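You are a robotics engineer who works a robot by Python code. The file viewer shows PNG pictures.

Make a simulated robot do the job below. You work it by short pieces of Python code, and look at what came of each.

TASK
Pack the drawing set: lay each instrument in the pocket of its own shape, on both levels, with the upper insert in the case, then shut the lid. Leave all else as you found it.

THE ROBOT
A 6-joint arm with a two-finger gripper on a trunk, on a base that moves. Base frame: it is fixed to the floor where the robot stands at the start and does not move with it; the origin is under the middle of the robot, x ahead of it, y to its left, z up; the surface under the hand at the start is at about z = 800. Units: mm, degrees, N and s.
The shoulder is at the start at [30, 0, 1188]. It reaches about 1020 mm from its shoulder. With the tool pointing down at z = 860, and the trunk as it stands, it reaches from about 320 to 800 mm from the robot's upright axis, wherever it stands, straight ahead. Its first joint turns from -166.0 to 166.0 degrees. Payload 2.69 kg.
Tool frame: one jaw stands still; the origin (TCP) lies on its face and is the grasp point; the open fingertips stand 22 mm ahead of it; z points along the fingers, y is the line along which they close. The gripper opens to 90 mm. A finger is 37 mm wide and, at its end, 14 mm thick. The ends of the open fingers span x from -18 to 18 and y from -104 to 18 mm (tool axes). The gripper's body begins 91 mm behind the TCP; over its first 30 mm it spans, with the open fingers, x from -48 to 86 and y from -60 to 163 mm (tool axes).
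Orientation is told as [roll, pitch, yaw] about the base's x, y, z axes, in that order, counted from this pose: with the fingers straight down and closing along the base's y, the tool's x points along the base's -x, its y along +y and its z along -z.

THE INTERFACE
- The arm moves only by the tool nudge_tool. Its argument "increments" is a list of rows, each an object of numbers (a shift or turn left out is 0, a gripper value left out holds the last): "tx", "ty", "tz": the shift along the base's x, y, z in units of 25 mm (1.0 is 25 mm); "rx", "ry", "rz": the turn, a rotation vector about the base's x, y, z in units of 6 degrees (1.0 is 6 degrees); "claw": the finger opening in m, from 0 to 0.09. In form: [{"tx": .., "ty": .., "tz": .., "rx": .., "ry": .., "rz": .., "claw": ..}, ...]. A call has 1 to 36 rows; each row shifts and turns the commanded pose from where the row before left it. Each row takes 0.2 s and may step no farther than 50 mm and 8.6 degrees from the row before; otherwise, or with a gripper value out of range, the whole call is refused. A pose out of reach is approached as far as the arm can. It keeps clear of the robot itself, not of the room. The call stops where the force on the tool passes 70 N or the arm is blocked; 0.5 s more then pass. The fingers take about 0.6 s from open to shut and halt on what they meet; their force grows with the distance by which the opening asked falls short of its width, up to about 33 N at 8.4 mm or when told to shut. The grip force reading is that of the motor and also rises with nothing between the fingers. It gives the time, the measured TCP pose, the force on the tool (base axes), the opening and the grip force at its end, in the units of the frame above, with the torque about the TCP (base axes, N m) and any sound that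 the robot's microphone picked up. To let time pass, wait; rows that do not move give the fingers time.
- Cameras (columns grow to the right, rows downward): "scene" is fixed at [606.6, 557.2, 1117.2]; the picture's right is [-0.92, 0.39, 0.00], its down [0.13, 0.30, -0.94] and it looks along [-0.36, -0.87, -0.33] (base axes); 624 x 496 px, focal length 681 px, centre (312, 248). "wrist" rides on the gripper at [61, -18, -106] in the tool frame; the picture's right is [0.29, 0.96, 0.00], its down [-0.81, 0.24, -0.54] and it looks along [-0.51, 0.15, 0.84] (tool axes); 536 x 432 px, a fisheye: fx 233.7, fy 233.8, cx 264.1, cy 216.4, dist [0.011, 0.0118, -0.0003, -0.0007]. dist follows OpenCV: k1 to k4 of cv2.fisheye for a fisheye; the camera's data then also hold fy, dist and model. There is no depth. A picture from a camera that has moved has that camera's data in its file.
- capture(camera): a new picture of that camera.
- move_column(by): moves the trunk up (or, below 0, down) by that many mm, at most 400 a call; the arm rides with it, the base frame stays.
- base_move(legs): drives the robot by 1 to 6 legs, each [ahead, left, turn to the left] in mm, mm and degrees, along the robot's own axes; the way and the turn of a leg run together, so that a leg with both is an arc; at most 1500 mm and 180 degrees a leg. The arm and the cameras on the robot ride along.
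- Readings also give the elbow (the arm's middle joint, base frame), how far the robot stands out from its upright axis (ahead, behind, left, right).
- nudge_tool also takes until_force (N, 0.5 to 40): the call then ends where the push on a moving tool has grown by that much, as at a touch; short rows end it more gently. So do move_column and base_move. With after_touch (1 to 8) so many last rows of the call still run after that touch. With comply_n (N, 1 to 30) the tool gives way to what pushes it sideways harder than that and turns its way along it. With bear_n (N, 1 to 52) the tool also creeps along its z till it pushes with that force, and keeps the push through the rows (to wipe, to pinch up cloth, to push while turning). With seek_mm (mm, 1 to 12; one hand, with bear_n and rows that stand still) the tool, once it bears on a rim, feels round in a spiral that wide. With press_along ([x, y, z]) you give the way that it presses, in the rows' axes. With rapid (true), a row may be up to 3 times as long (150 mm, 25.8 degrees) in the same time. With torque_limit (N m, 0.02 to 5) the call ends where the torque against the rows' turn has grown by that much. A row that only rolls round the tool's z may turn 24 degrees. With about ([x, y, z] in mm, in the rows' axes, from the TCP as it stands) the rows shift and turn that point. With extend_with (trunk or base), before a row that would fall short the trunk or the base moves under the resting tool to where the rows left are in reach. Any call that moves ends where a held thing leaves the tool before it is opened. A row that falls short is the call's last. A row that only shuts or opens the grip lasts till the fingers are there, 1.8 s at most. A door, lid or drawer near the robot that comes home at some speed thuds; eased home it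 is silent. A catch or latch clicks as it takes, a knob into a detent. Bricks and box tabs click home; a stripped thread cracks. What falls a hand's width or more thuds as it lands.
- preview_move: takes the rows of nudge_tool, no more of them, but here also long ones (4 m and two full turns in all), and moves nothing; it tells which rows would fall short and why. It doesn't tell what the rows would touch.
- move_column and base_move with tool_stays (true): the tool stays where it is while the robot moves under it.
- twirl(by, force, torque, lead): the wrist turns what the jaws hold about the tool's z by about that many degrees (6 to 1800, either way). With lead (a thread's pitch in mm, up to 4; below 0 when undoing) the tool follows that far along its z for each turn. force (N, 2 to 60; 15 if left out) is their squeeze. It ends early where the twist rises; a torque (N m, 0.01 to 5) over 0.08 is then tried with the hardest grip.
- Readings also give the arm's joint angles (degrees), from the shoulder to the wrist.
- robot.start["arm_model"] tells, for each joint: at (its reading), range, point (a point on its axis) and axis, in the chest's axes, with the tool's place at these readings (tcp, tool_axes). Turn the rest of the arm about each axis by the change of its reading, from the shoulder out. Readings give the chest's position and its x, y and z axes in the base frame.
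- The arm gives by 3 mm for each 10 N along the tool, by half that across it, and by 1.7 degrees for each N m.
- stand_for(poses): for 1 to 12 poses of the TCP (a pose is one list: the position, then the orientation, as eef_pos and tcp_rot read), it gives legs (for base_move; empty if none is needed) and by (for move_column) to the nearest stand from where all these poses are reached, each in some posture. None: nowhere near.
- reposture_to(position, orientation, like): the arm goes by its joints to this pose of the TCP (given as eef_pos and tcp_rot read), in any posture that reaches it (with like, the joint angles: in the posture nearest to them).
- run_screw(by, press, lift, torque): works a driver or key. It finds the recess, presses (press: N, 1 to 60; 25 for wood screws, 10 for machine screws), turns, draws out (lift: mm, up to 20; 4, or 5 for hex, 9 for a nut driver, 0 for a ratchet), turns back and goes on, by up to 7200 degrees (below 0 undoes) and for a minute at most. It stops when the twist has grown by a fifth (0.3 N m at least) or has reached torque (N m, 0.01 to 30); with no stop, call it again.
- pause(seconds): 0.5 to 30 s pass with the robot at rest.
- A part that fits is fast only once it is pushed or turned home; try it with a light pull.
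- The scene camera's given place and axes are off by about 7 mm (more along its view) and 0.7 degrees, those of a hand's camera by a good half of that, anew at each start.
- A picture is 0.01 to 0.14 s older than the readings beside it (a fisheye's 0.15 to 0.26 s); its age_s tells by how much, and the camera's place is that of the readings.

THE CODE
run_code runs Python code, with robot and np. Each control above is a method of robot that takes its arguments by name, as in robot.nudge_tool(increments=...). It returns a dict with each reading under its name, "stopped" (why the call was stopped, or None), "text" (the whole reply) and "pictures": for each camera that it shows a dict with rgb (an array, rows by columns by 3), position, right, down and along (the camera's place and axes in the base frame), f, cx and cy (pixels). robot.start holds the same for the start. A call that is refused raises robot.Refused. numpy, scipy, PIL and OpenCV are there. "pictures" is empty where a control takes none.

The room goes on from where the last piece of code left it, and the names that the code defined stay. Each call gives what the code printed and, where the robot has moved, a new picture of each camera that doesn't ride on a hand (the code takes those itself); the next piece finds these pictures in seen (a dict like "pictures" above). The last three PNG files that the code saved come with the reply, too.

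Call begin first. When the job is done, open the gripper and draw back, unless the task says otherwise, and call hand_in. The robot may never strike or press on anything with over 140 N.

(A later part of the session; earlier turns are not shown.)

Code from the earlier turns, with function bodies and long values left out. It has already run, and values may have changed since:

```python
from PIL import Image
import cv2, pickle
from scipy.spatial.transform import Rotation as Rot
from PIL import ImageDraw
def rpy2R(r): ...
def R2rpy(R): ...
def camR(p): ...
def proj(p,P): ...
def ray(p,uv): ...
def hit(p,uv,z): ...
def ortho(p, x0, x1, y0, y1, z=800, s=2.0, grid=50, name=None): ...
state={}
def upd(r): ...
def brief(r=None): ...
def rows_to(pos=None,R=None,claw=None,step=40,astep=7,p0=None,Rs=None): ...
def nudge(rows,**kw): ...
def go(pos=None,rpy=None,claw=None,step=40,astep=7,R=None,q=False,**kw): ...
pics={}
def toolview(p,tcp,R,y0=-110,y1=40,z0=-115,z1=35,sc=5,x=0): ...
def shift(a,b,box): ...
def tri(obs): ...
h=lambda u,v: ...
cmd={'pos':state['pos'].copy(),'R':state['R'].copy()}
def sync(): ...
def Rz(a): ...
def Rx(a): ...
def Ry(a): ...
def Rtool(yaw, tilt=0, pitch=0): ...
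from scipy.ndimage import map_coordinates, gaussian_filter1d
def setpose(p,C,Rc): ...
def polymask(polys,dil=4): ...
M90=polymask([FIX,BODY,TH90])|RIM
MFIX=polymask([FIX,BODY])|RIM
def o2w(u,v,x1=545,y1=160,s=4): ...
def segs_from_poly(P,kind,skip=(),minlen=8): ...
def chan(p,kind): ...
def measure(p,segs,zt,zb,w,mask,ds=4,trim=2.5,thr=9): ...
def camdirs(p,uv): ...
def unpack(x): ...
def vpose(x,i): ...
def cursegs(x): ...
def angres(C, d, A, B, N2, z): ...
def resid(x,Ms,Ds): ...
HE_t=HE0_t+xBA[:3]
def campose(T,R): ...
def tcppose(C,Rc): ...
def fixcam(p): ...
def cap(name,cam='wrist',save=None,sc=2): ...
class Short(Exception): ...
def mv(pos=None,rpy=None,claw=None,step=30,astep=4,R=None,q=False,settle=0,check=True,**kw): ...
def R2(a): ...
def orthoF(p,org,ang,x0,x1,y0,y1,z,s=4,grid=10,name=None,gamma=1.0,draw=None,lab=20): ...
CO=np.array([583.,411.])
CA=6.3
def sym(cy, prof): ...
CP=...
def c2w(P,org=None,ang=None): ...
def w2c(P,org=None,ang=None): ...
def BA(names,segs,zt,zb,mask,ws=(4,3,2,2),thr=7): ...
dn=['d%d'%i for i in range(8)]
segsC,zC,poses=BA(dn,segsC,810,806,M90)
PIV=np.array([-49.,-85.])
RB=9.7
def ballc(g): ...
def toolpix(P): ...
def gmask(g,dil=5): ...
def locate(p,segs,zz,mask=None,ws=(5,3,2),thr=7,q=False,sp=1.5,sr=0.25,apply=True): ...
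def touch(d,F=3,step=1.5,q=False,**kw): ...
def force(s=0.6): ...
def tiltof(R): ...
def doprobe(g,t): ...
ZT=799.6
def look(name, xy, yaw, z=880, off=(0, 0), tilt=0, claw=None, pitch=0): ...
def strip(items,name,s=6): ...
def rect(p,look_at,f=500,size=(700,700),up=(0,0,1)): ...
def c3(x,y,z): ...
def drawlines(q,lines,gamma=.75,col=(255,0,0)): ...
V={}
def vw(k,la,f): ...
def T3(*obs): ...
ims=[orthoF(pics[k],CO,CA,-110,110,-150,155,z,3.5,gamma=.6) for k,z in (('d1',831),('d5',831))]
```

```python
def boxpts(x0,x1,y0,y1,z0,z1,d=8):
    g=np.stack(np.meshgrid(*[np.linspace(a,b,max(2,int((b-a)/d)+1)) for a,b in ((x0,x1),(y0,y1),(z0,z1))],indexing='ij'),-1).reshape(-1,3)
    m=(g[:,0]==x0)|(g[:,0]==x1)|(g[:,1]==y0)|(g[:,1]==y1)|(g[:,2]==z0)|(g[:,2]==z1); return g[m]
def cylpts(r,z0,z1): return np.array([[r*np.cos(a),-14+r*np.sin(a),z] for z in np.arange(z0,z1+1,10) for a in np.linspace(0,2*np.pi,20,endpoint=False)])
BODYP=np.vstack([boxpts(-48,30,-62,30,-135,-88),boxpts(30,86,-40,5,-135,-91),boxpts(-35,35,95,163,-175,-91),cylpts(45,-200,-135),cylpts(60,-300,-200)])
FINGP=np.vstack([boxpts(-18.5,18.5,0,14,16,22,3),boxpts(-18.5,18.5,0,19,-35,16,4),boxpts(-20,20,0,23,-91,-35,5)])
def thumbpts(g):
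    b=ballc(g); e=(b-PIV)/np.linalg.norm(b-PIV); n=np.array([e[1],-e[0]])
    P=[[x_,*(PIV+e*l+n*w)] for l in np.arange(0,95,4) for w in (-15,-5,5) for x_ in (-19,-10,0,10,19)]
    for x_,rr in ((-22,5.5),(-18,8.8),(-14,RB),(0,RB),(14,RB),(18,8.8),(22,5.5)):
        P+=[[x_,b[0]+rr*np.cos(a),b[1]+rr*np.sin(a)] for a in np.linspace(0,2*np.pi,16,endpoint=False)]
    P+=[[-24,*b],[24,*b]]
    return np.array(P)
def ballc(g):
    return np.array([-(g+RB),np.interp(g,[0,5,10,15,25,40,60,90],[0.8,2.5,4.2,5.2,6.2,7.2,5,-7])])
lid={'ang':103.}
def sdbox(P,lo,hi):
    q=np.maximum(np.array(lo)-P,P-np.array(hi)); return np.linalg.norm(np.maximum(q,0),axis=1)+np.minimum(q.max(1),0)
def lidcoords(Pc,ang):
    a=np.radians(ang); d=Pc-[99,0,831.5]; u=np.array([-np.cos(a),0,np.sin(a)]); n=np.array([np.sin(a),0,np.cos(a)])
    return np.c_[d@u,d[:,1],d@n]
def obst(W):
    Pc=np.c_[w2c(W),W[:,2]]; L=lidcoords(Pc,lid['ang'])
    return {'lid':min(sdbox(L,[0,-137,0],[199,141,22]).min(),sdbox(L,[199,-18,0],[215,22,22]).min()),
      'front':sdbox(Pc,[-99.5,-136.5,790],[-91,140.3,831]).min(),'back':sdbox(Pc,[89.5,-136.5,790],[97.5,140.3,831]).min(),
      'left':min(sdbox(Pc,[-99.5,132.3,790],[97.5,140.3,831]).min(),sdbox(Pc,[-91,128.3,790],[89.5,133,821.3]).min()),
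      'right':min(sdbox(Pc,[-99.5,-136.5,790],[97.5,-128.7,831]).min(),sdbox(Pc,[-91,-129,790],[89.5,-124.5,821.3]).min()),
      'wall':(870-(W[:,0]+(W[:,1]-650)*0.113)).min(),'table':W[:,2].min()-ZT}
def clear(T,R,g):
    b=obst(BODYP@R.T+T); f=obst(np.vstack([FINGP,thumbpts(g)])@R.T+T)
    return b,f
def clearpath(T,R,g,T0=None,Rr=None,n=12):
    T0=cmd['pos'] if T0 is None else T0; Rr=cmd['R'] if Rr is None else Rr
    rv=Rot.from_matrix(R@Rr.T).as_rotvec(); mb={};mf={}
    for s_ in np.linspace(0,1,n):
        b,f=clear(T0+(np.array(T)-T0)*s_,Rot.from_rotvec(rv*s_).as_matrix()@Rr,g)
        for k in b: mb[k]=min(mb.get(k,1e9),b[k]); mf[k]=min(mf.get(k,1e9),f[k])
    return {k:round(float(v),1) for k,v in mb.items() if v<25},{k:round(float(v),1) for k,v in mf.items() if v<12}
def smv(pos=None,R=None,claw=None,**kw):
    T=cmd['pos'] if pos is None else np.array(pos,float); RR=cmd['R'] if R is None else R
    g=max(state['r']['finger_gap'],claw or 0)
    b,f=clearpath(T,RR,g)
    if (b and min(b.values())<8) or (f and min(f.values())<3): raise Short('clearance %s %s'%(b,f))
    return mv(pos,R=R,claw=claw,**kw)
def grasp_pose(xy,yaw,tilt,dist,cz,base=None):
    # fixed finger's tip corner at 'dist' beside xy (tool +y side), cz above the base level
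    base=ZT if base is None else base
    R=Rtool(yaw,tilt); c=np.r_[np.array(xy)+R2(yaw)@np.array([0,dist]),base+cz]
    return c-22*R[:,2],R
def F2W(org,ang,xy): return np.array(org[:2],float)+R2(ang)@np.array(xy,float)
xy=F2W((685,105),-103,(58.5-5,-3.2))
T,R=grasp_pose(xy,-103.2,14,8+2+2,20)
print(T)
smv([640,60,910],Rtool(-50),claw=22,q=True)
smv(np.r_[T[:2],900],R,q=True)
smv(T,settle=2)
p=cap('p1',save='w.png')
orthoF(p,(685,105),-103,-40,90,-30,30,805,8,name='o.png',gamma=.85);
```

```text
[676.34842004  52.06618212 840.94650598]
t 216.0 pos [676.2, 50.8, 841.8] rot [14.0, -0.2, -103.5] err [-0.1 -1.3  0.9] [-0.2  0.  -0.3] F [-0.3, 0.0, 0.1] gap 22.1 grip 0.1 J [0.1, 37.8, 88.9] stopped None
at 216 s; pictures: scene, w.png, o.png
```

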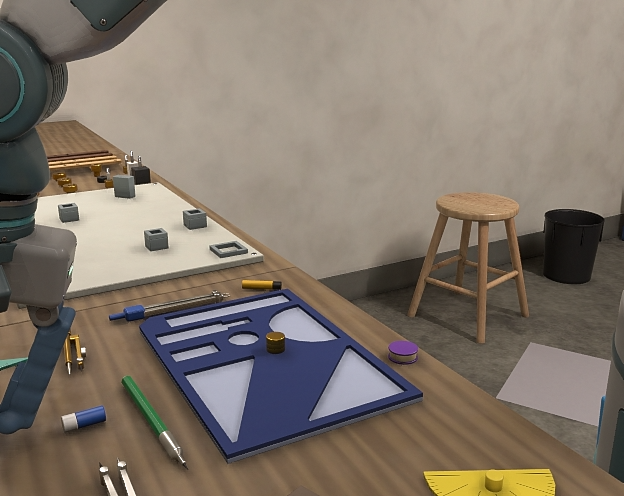

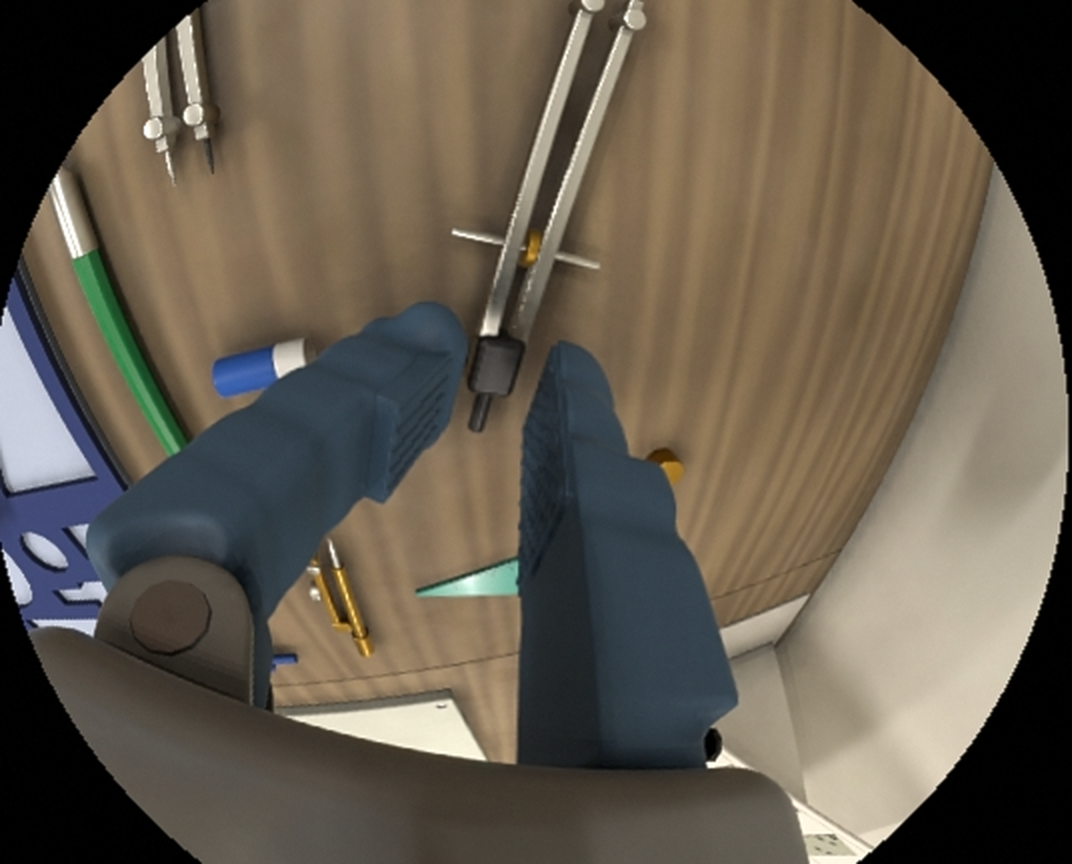

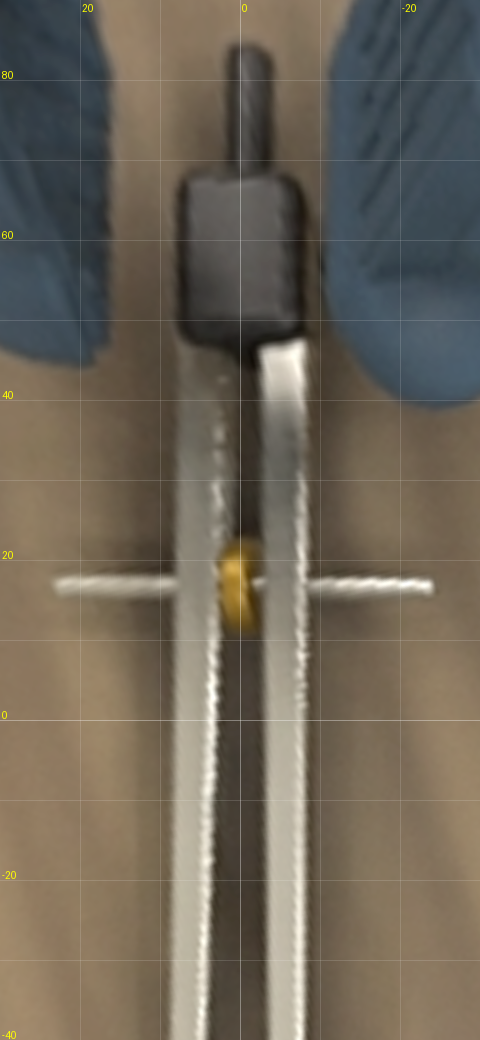

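```python
def overlay_fingers(p,g,name,box=(190,130,330,260),sc=7):
    I=Image.fromarray(p['rgb']).crop(box).resize(((box[2]-box[0])*sc,(box[3]-box[1])*sc),Image.BICUBIC); d=ImageDraw.Draw(I)
    f=lambda P:[tuple((u-box[:2]+.5)*sc) for u in toolpix(np.array(P,float))]
    d.line(f([[18.5,0,-30],[18.5,0,22],[-18.5,0,22],[-18.5,0,-30]]),fill=(255,0,0)); d.line(f([[18.5,0,22],[18.5,14,22]]),fill=(255,0,0))
    b=ballc(g)
    for x_ in (14,-14):
        c=np.array([x_,*b]); a=c-HE_t; D=np.linalg.norm(a); a/=D; u=np.cross(a,[0,0,1.]); u/=np.linalg.norm(u); v=np.cross(a,u)
        d.line(f([c+RB*(u*np.cos(t)+v*np.sin(t)) for t in np.linspace(0,2*np.pi,30)]),fill=(255,255,0))
    I.save(name)
overlay_fingers(p,22,'m.png')
def corr(p,T):
    # command that brings the tool from its pose in picture p to T
    return p['cpos']+(np.array(T)-p['tcp'])
def corrR(p,R): return R@p['R'].T@p['cR']
xy=F2W((685,105),-103,(57-4,-0.3))
T,R=grasp_pose(xy,-103.3,14,8+1.8+1.7,8)
smv(corr(p,T),corrR(p,R),settle=1)
r=touch([0,0,-10],2.5,1.5)
p=cap('p2',save='w.png')
orthoF(p,(685,105),-103,-40,90,-30,30,805,8,name='o.png',gamma=.85);
```

```text
t 216.9 pos [676.9, 49.9, 827.8] rot [13.9, -0.1, -103.1] err [-2.  -3.4 -0.3] [-0.3  0.2 -0.1] F [0.2, -1.1, -0.5] gap 22.1 grip 0.1 J [0.4, 36.9, 88.2] stopped None 
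touch [677.6, 51.8, 821.5] [13.8, 0.0, -103.1] F [-0.2, 0.8, 0.8] gap 22.1 stopped stopped in row 6: the force on the tool
at 219 s; pictures: scene, m.png, w.png, o.png
```

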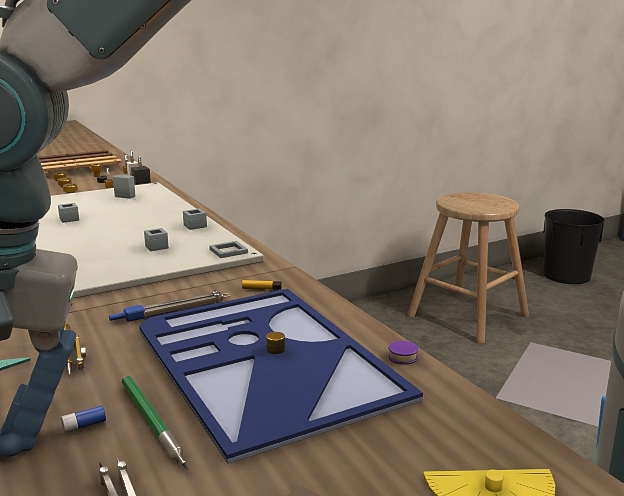

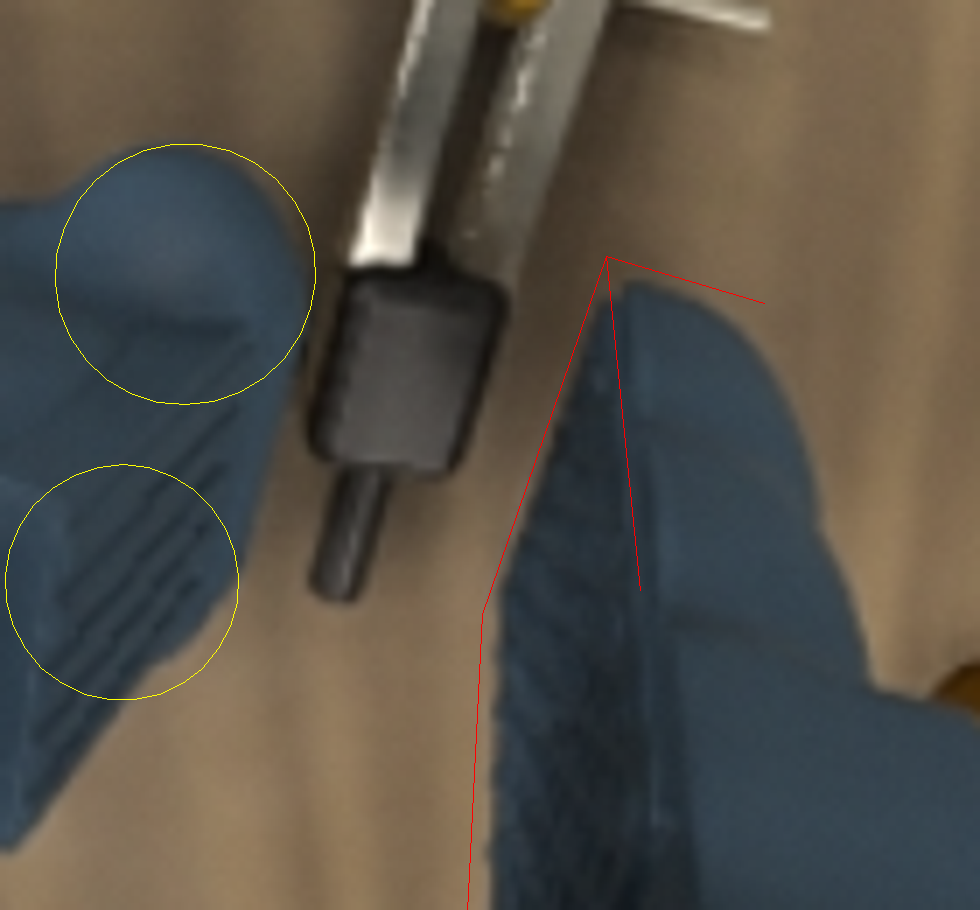

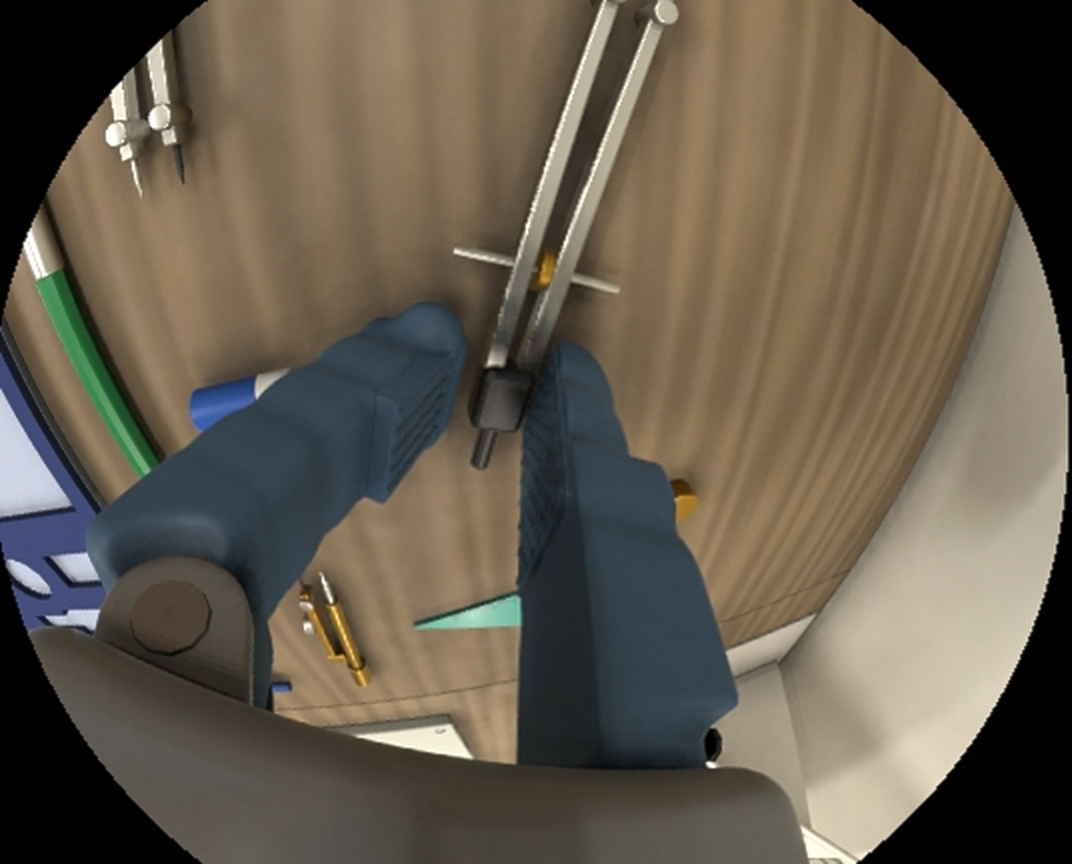

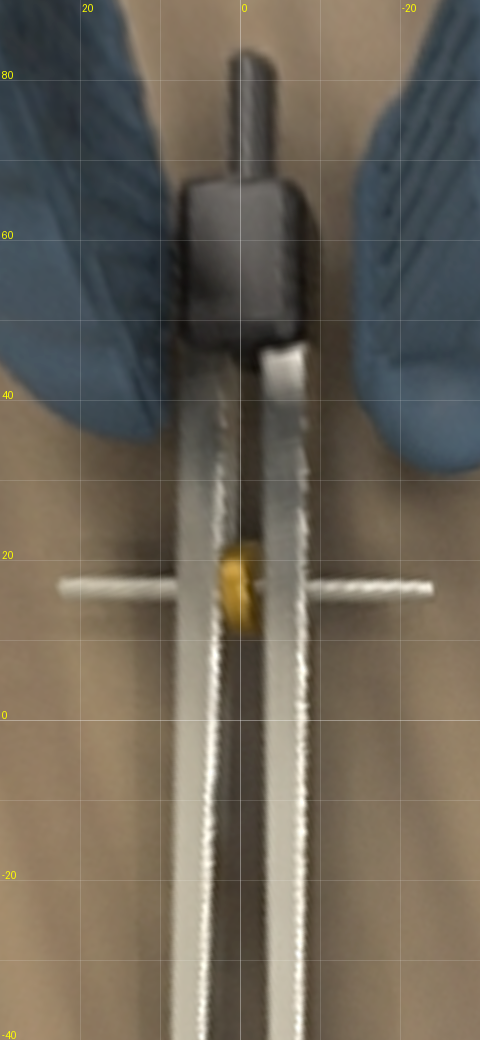

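```python
def grip(g,n=3,q=False):
    r=nudge([dict(claw=g/1000)]+[dict() for i in range(n)])
    if not q: print('grip: gap',r['finger_gap'],'force',r['grasp_force'],'F',r['ft_force'],'pos',r['eef_pos'],r['stopped'])
    return r
def crops(keys,name,box=(170,0,370,260),sc=3):
    Image.fromarray(np.hstack([np.array(Image.fromarray(pics[k]['rgb']).crop(box).resize(((box[2]-box[0])*sc,(box[3]-box[1])*sc),Image.BICUBIC)) for k in keys])).save(name)
grip(13); cap('p3a')
grip(8); cap('p3')
mv(cmd['pos']+[0,0,15],step=5,settle=2); cap('p4')
crops(['p3a','p3','p4'],'w.png')
```

```text
grip: gap 15.1 force 6.3 F [0.3, -0.3, 0.8] pos [677.9, 51.8, 821.7] None
grip: gap 14.3 force 21.3 F [0.2, -0.2, 1.7] pos [677.2, 51.9, 821.6] None
t 222.1 pos [678.1, 51.2, 839.3] rot [13.8, 0.0, -103.2] err [-0.8 -2.1  2.8] [-0.1  0.2 -0.2] F [-0.9, 0.5, 0.4] gap 14.3 grip 21.5 J [0.5, 38.4, 88.2] stopped None
at 222 s; pictures: scene, w.png
```

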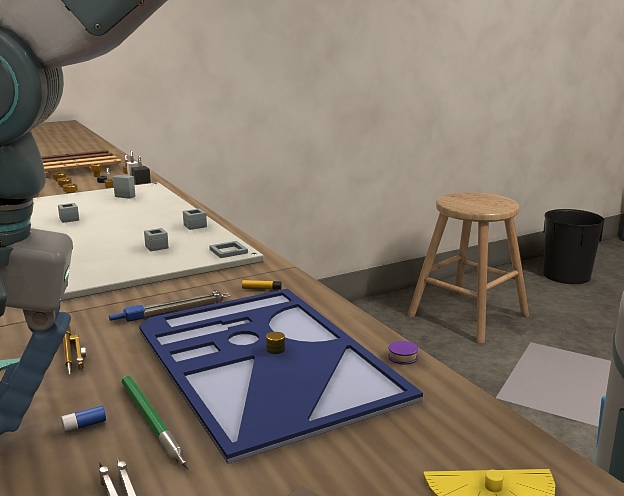

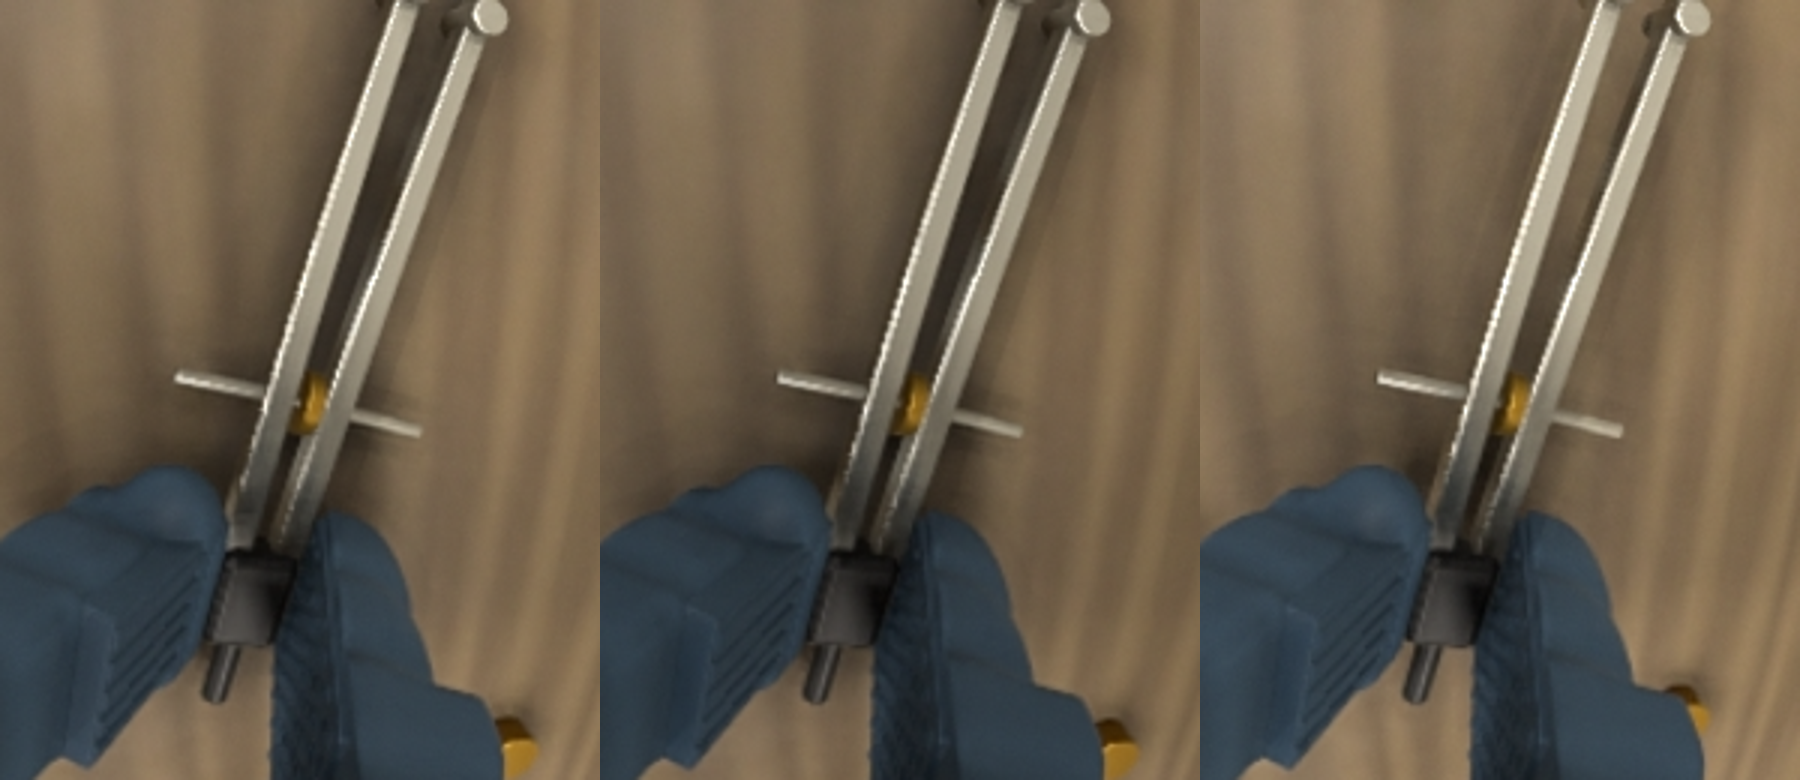

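```python
# refit the case frame to the adjusted edges: keep coordinates, note the 0.15 degree turn
CAf=6.45
POCK={k:[s_ for s_ in segsC if s_['name']==k] for k in CP}
def refined(k):
    P=np.array(CP[k],float); S=POCK[k]; out=P.copy()
    ss=[(w2c(s_['a']),w2c(s_['b'])) for s_ in S]
    for i in range(len(P)):
        a,b=P[i],P[(i+1)%len(P)]
        for A,B in ss:
            if np.linalg.norm(A-a)<1.6 and np.linalg.norm(B-b)<1.6:
                ax=1 if abs(a[0]-b[0])>abs(a[1]-b[1]) else 0
                out[i,ax]=A[ax]; out[(i+1)%len(P),ax]=B[ax]
    return out
CPR={k:refined(k) for k in CP}
CPR['disc']=np.array([[65.5+9*np.cos(a),-20.6+9*np.sin(a)] for a in np.linspace(0,2*np.pi,24,endpoint=False)])
filled=set()
def segs_free(extra=()): return [s_ for s_ in segsC if s_['name'] not in filled and s_['name'] not in extra]
def showplace(p,k,zmid,name='o.png',s=8,pad=12,polys=None,org=None,ang=None,gamma=.8,xr=None):
    P=(polys or CPR)[k]; x0,y0=P.min(0)-pad; x1,y1=P.max(0)+pad
    if xr: x0,x1=xr
    return orthoF(p,CO if org is None else org,CA if ang is None else ang,np.floor(x0),np.ceil(x1),np.floor(y0),np.ceil(y1),zmid,s,name=name,gamma=gamma,draw=[P],lab=10)
smv(cmd['pos']+[0,0,65],q=True)
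smv([560,200,905],Rtool(-40,14),q=True)
T,R=grasp_pose(c2w([45.8,96.3]),CAf,14,9.5,12,base=809.5)
smv([540,400,905],R,q=True)
smv(np.r_[T[:2],885],q=True)
print(clearpath(T,R,15))
smv(T,settle=2,step=15)
p=cap('q1',save='w.png'); locate(p,segs_free(['big']),zC)
HZ=22.2
showplace(p,'big',p['tcp'][2]-HZ+5.5);
```

```text
({'lid': 23.3}, {'left': 9.5})
t 232.9 pos [616.8, 514.7, 844.5] rot [13.9, -0.3, 6.4] err [-0.7 -1.2  1.7] [-0.1 -0.3 -0.1] F [0.1, 0.0, -0.9] gap 14.3 grip 21.1 J [16.8, 52.7, 4.2] stopped None 
loc n 233 inl 232 med 0.07 dv [-0.11  1.26 -1.85 -0.03  0.01 -0.34] sd [1.51 0.19 0.36] TCP [616.69 515.96 842.65]
at 233 s; pictures: scene, w.png, o.png
```

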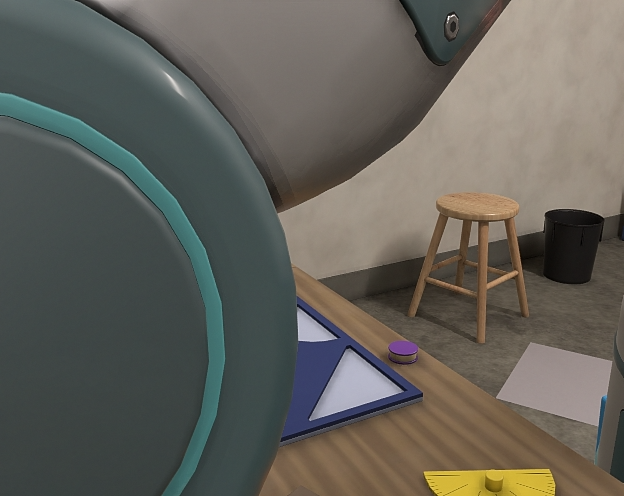

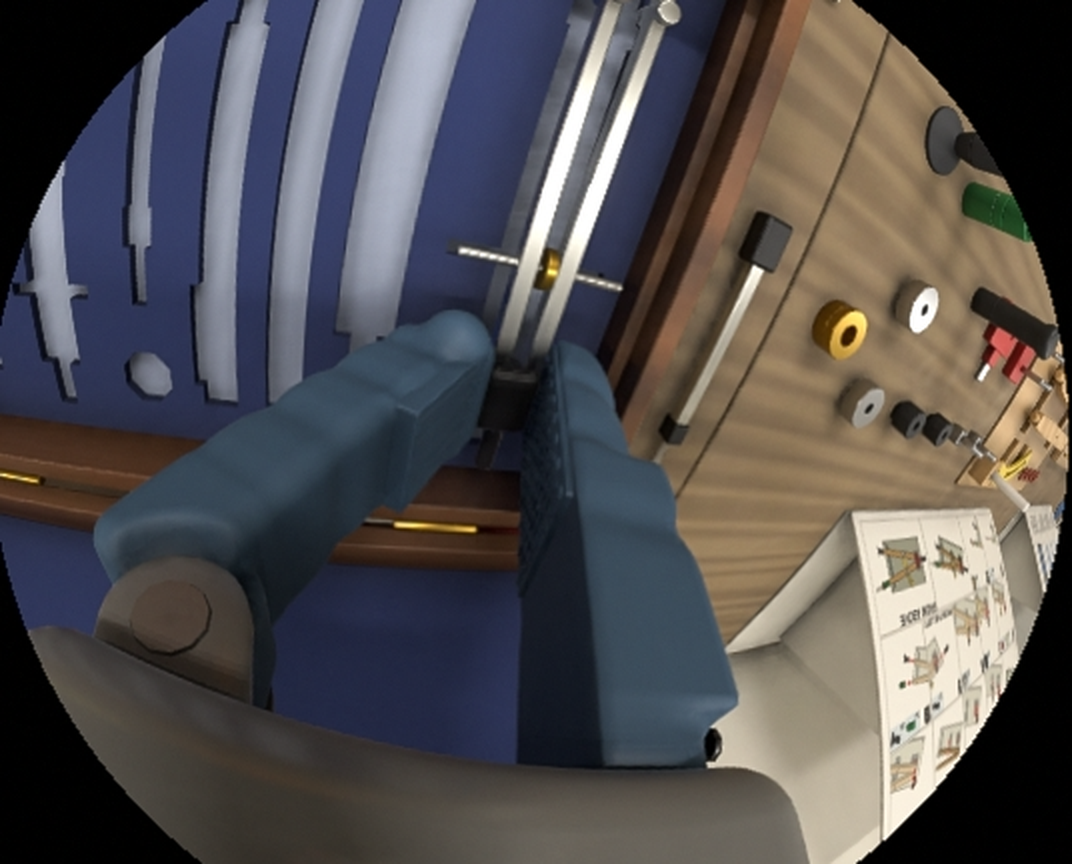

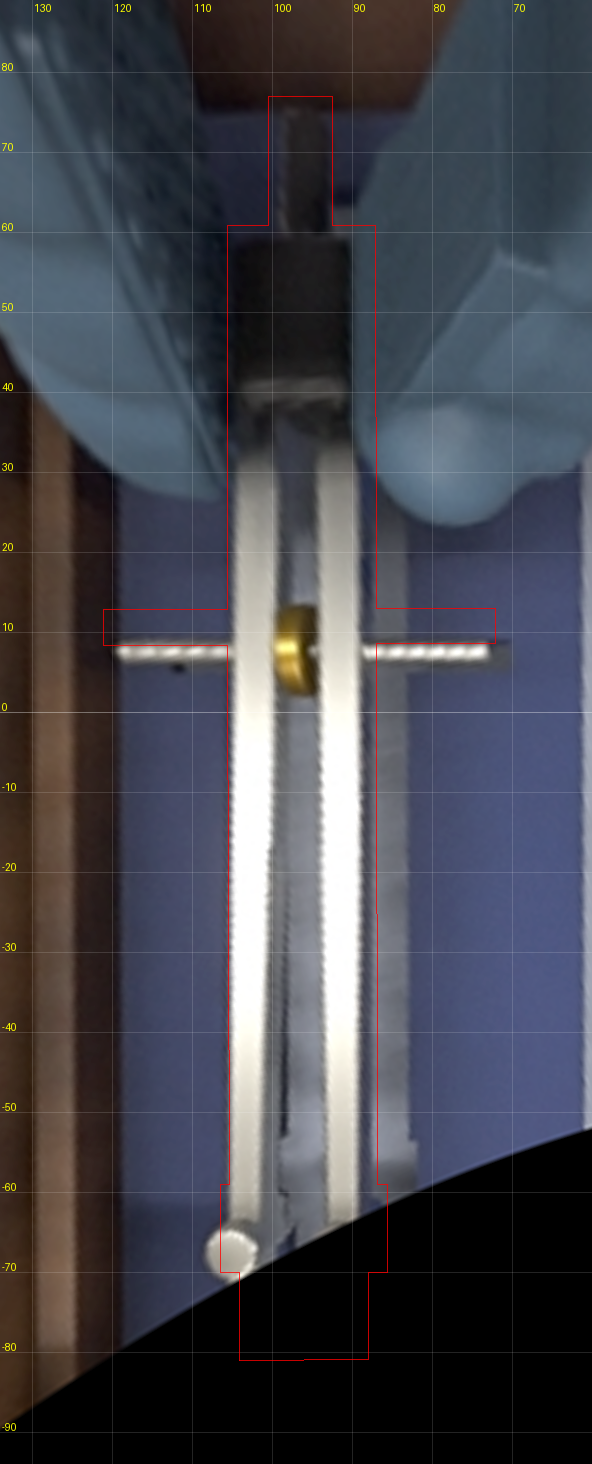

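```python
def measure(p,segs,zt,zb,w,mask,ds=4,trim=2.5,thr=9):
    C=np.array(p['position']); out=[]
    for si,sg in enumerate(segs):
        a,b,n=sg['a'],sg['b'],sg['n']; L=np.linalg.norm(b-a); tr=min(trim,L*.3)
        side=n@(C[:2]-a)>0
        if sg['kind']=='outer' and side: continue
        if sg['kind']=='wall':
            if side: continue
        z=zb if side else zt
        m=max(1,int((L-2*tr)/(ds if L>25 else 1.5))); ts=(tr+(np.arange(m)+.5)*(L-2*tr)/m)/L
        P=a+np.outer(ts,b-a); P3=np.c_[P,np.full(m,z)]
        u=proj(p,P3); ut=proj(p,P3+np.r_[(b-a)/L,0]*.5)-u; un=proj(p,P3+np.r_[n,0]*.5)-u
        N=np.c_[-ut[:,1],ut[:,0]]; N/=np.linalg.norm(N,axis=1,keepdims=True); sc=np.sum(N*un,1)*2; N*=np.sign(sc)[:,None]; sc=abs(sc)
        o=np.arange(-w-1.5,w+1.51,.25)
        U=u[:,None,:]+o[None,:,None]*N[:,None,:]
        ok=(U[...,0].min(1)>1)&(U[...,0].max(1)<534)&(U[...,1].min(1)>1)&(U[...,1].max(1)<430)
        if not ok.any(): continue
        Uc=np.clip(U,0,[535,431]); ok&=~mask[Uc[...,1].round().astype(int),Uc[...,0].round().astype(int)].any(1)
        V=map_coordinates(chan(p,'pocket' if sg['kind']=='pocket' else 'outer'),[Uc[...,1],Uc[...,0]],order=1)
        G=gaussian_filter1d(V,2.5,axis=1,order=1)*4
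        for i in np.where(ok&(sc>0.35))[0]:
            j=6+np.argmax(G[i,6:-6])
            if j<=6 or j>=len(o)-7 or G[i,j]<thr: continue
            d=(G[i,j-1]-G[i,j+1])/(2*(G[i,j-1]-2*G[i,j]+G[i,j+1])-1e-9)
            uv=u[i]+(o[j]+d*.25)*N[i]
            out.append((si,uv[0],uv[1],float(side),sc[i],ts[i]))
    return np.array(out).reshape(-1,6)
segs2=[]
for k,P in CPR.items():
    if k=='disc': continue
    ss=segs_from_poly(c2w(P),'pocket',minlen=3.9)
    for s_ in ss: s_['name']=k
    segs2+=ss
for a,b,n in (((89.3,-110),(89.3,126),(1,0)),((-91.5,-122),(-91.5,126),(-1,0)),((-88,128.3),(86,128.3),(0,1)),((-88,-124.3),(76,-124.3),(0,-1))):
    segs2.append(dict(a=c2w(a),b=c2w(b),n=R2(CA)@np.array(n,float),kind='wall',name='wall'))
for k in dn: chan(pics[k],'outer')
segs2,zC2,poses=BA(dn,segs2,zC[0],zC[1],M90,ws=(2.5,2),thr=5)
for s_ in segs2:
    a,b=w2c(s_['a']),w2c(s_['b'])
    if abs(a[0]-b[0])<abs(a[1]-b[1]) or s_['name']=='wall': print(s_['name'],a.round(1),b.round(1))
segsC=segs2; zC=zC2
POCK={k:[s_ for s_ in segsC if s_['name']==k] for k in CP}
CP={k:CPR[k] for k in CP}; CPR.update({k:refined(k) for k in CP})
def gmask(g,dil=5):
    m=np.zeros((432,536),np.uint8); b=ballc(g); e=(b-PIV)/np.linalg.norm(b-PIV); n=np.array([e[1],-e[0]])
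    for l0,l1 in ((0,25),(25,50),(50,75),(75,97)):
        pts=[[x_,*(PIV+e*l+n*w)] for l in (l0,l1) for w in (-19,8) for x_ in (-18,18)]
        cv2.fillConvexPoly(m,cv2.convexHull(toolpix(np.array(pts)).astype(np.int32)),1)
    cv2.fillConvexPoly(m,cv2.convexHull(toolpix(thumbpts(g)[-114:]).astype(np.int32)),1)
    return (cv2.dilate(m,np.ones((dil,dil),np.uint8))>0)|MFIX|polymask([[(90,640),(120,560),(200,545),(255,585),(290,720)]])
_orthoF=orthoF
def orthoF(p,org,ang,x0,x1,y0,y1,z,s=4,grid=10,name=None,gamma=1.0,draw=None,lab=20):
    im=_orthoF(p,org,ang,x0,x1,y0,y1,z,s,grid,None,gamma,None,lab).copy()
    for pl in (draw or []):
        pl=np.array(pl); pts=np.c_[(y1-pl[:,1])*s-.5,(x1-pl[:,0])*s-.5]
        cv2.polylines(im,[(pts*16).round().astype(np.int32)],True,(255,0,0),1,cv2.LINE_AA,4)
    if name: Image.fromarray(im).save(name)
    return im
locate(p,segs_free(['big']),zC,thr=5)
showplace(p,'big',p['tcp'][2]-HZ+5.0);
```

```text
2.5 4859 0.08815799324213601 0.22906058170914892 [809.43 805.36]
2 4919 0.09673547272644833 0.23994860236670057 [809.43 805.41]
[[-0.06 -0.37  0.17  0.15  0.08 -0.01]
 [ 0.01 -0.16  0.02  0.07  0.11 -0.03]
 [-0.13 -0.25  0.2   0.13 -0.02 -0.02]
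 [-0.08 -0.15  0.47  0.17  0.02 -0.02]
 [-0.18 -0.09 -0.04  0.01  0.   -0.03]
 [-0.36  0.12 -0.07 -0.06 -0.09 -0.08]
 [ 0.54 -0.02 -0.88  0.11  0.16 -0.07]
 [-0.2  -0.2  -0.06  0.09 -0.03  0.03]]
big [  8.3 105.5] [  8.3 121.1]
big [ 12.6 121.1] [ 12.9 105.6]
big [ 61.3 105.6] [ 61.3 100.5]
big [ 77.5 100.4] [77.5 92.5]
big [61.4 92.5] [61.4 87.1]
big [12.9 87. ] [12.8 72.1]
big [ 8.5 72.1] [ 8.4 87. ]
big [-81.1  87.9] [-81.2 104.1]
div [43.3 61.9] [43.3 56.9]
div [59.5 56.9] [59.5 49. ]
div [43.2 48.9] [43.2 43.8]
div [-78.9  46.6] [-78.9  58.4]
green [72.2 34.7] [72.2 22.7]
green [-75.2  25.5] [-75.2  30.9]
red [73.3 12.5] [73.3 -0. ]
red [-57.4   4. ] [-57.4   8.3]
ext [-59.1 -13.2] [-59.1 -17.2]
ext [ 39.9 -18.4] [ 39.9 -23.5]
ext [-59.1 -25.2] [-59.1 -29.2]
ext [-81.1 -29.3] [-81.2 -13.2]
bow [ 34.5 -49.1] [ 34.6 -41.2]
bow [ 39.2 -41.2] [ 39.1 -49.1]
bow [ 63.3 -49. ] [ 63.3 -54.2]
bow [ 79.6 -54.3] [ 79.6 -62.2]
bow [ 63.3 -62.3] [ 63.3 -67.6]
bow [ 39.2 -67.6] [ 39.2 -75.8]
bow [ 34.6 -75.8] [ 34.6 -67.6]
bow [-21.2 -66.6] [-21.5 -50.4]
drop [ 68.6 -89.7] [  68.6 -101.7]
drop [  42.3 -100.3] [  42.3 -109. ]
drop [  11.1 -108.9] [  11.1 -113. ]
drop [ -32.1 -108. ] [-32.2 -99. ]
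drop [-33.5 -99. ] [-33.5 -93.6]
nib [-28.9 -42.8] [-28.9 -48.7]
nib [-83.9 -47.7] [-83.9 -43.7]
lead [-32.6 -68.7] [-32.6 -80.8]
lead [-80.8 -80.9] [-80.9 -68.9]
blue [-45.6 -93.6] [ -45.6 -108.7]
blue [ -79.8 -108.7] [-79.9 -93.7]
wall [  89.3 -110. ] [ 89.3 126. ]
wall [ -92.5 -122. ] [-93.9 126. ]
wall [-88.  128.8] [ 86.  129.8]
wall [ -88.  -124.4] [  76.  -124.6]
loc n 329 inl 319 med 0.08 dv [-0.26  1.12 -0.94  0.32 -0.11 -0.31] sd [0.31 0.07 0.28] TCP [616.54 515.82 843.56]
at 233 s; pictures: o.png
```

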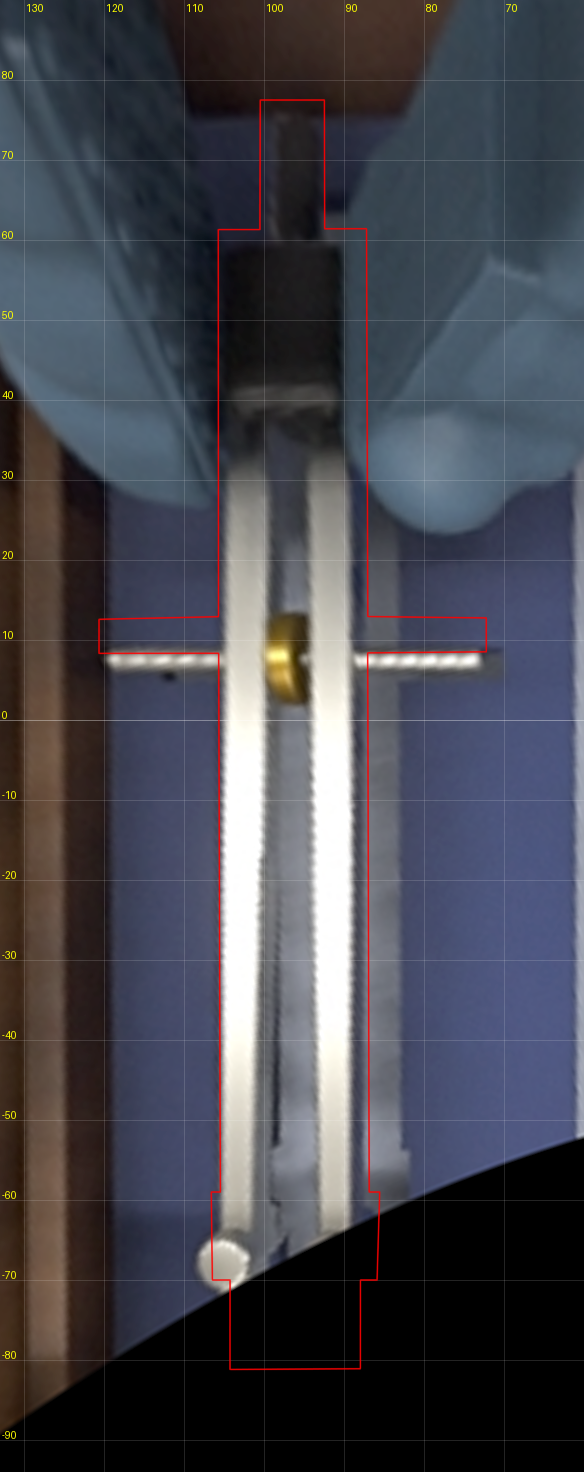

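```python
segsC=[s_ for s_ in segsC if not (s_['name']=='wall' and w2c(s_['a'])[0]<80)]
segsC,zC,poses=BA(dn,segsC,zC[0],zC[1],M90,ws=(2,2),thr=6)
POCK={k:[s_ for s_ in segsC if s_['name']==k] for k in CP}
CP={k:CPR[k] for k in CP}; CPR.update({k:refined(k) for k in CP})
def adjust(dx=0,dy=0,dz=0,da=0,piv=None,org=None,ang=None,p=None,**kw):
    # shift in the frame's axes; turn by da about the frame point piv
    ang=CA if ang is None else ang
    d=np.r_[R2(ang)@np.array([dx,dy],float),dz]
    if da:
        Pv=c2w(piv,org,ang); t=(p or {}).get('tcp',state['pos'])[:2]
        d[:2]+=Pv+R2(da)@(t-Pv)-t
    kw.setdefault('step',6); kw.setdefault('settle',2); kw.setdefault('q',True)
    return mv(cmd['pos']+d,R=Rz(da)@cmd['R'],**kw)
locate(p,segs_free(['big']),zC,thr=5)
adjust(2.9,0.25,-(p['tcp'][2]-(809.5+HZ+2)),0.15,(10,96),p=p)
p=cap('q2'); locate(p,segs_free(['big']),zC,thr=5)
showplace(p,'big',p['tcp'][2]-HZ+5.0);
```

```text
2 4349 0.07516729670177888 0.12547556124085466 [809.44 805.48]
2 4345 0.07582563723474647 0.12582865004704033 [809.44 805.48]
[[ 0.17 -0.06  0.    0.02  0.12 -0.03]
 [ 0.07 -0.03 -0.03  0.01  0.09 -0.02]
 [-0.17 -0.06  0.12  0.03 -0.06 -0.02]
 [-0.11  0.03  0.1   0.   -0.05 -0.01]
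 [-0.16 -0.13 -0.07  0.07 -0.03 -0.03]
 [-0.22 -0.05 -0.02  0.01 -0.03 -0.02]
 [ 0.27  0.09 -0.09 -0.04  0.22 -0.  ]
 [-0.08 -0.05 -0.01  0.03  0.02  0.02]]
loc n 319 inl 313 med 0.07 dv [-0.17  1.26 -1.61  0.06 -0.1  -0.32] sd [0.32 0.07 0.33] TCP [616.63 515.96 842.89]
loc n 286 inl 284 med 0.08 dv [-1.02  0.11 -0.96  0.06 -0.2  -0.33] sd [0.34 0.05 0.3 ] TCP [619.58 517.41 835.04]
at 234 s; pictures: scene, o.png
```

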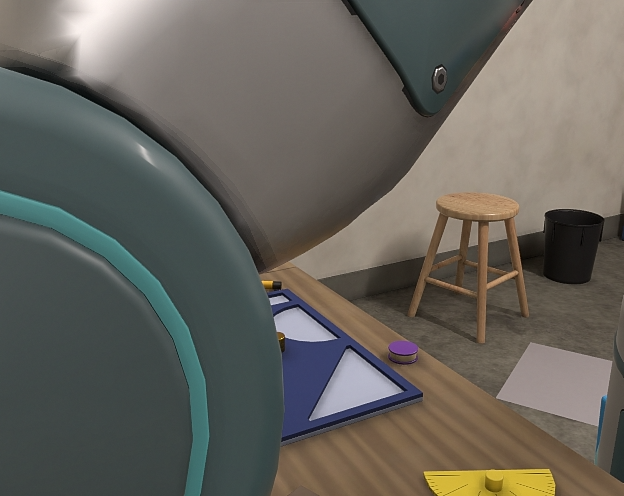

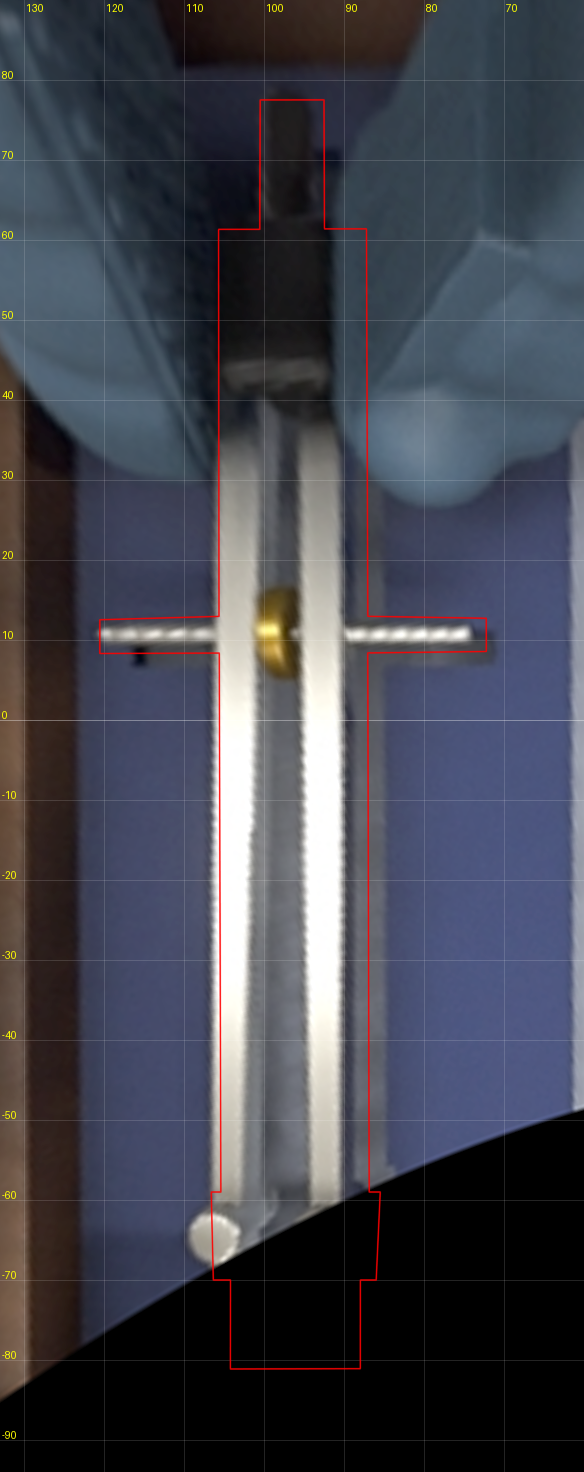

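```python
def target(p,dx=0,dy=0,da=0,piv=(0,0),org=None,ang=None):
    ang=CA if ang is None else ang
    T=p['tcp'].copy(); Pv=c2w(piv,org,ang)
    T[:2]=Pv+R2(da)@(T[:2]-Pv)+R2(ang)@np.array([dx,dy],float)
    return T,Rz(da)@p['R']
cnt=[0]
def servo(T,R,segs,zz,tol=.3,atol=.15,ztol=.8,n=6,gain=1.0,lever=0,mask=None):
    for i in range(n+1):
        cnt[0]+=1; p=cap('sv%d'%(cnt[0]%20)); res=locate(p,segs,zz,thr=5,q=True,mask=mask)
        if res is None: raise Short('lost')
        e=T-p['tcp']; er=Rot.from_matrix(R@p['R'].T).as_rotvec(degrees=True)
        print('  servo',i,e.round(2),er.round(2))
        if np.linalg.norm(e)>9: raise Short('far off')
        if (np.linalg.norm(e[:2])<tol and abs(e[2])<ztol and abs(er[2])<atol and np.abs(er[:2]).max()<.5) or i==n: return p
        er[:2]*=(np.abs(er[:2])>.3)
        mv(cmd['pos']+gain*e,R=Rot.from_rotvec(gain*er,degrees=True).as_matrix()@cmd['R'],q=True,settle=2,step=5,check=False)
Tt,Rt=target(p,0,-1.1,0.25,(10,96)); Tt[2]=809.5+HZ+1.5
p=servo(Tt,Rt,segs_free(['big']),zC)
a=showplace(p,'big',p['tcp'][2]-HZ+5.0,name=None)
r=touch([0,0,-6],2,1)
p=cap('q3'); locate(p,segs_free(['big']),zC,thr=5); print((Tt-p['tcp']).round(2))
b=showplace(p,'big',p['tcp'][2]-HZ+5.0,name=None)
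Image.fromarray(np.hstack([a,b])).save('o.png')
```

```text
servo 0 [ 0.09 -0.92 -1.89] [-0.03  0.    0.25]
  servo 1 [0.   0.15 0.83] [ 0.03 -0.09 -0.29]
  servo 2 [-0.21  1.06 -0.75] [ 0.1  -0.03  0.25]
  servo 3 [-0.27 -0.33  0.6 ] [ 0.2  -0.15 -0.29]
  servo 4 [ 0.33  0.38 -1.34] [ 0.19 -0.13  0.26]
  servo 5 [ 0.44 -0.71  0.71] [ 0.23 -0.21  0.03]
  servo 6 [ 0.47 -0.17  0.17] [-0.13 -0.04  0.03]
touch [619.8, 516.2, 834.2] [13.9, -0.2, 6.6] F [0.3, -1.0, -0.6] gap 14.3 stopped stopped in row 3: the force on the tool 
loc n 280 inl 276 med 0.1 dv [-0.25  0.45 -1.76  0.19 -0.15 -0.31] sd [0.33 0.05 0.31] TCP [619.55 516.65 832.44]
[ 0.1  -0.18  0.76]
at 239 s; pictures: scene, o.png
```

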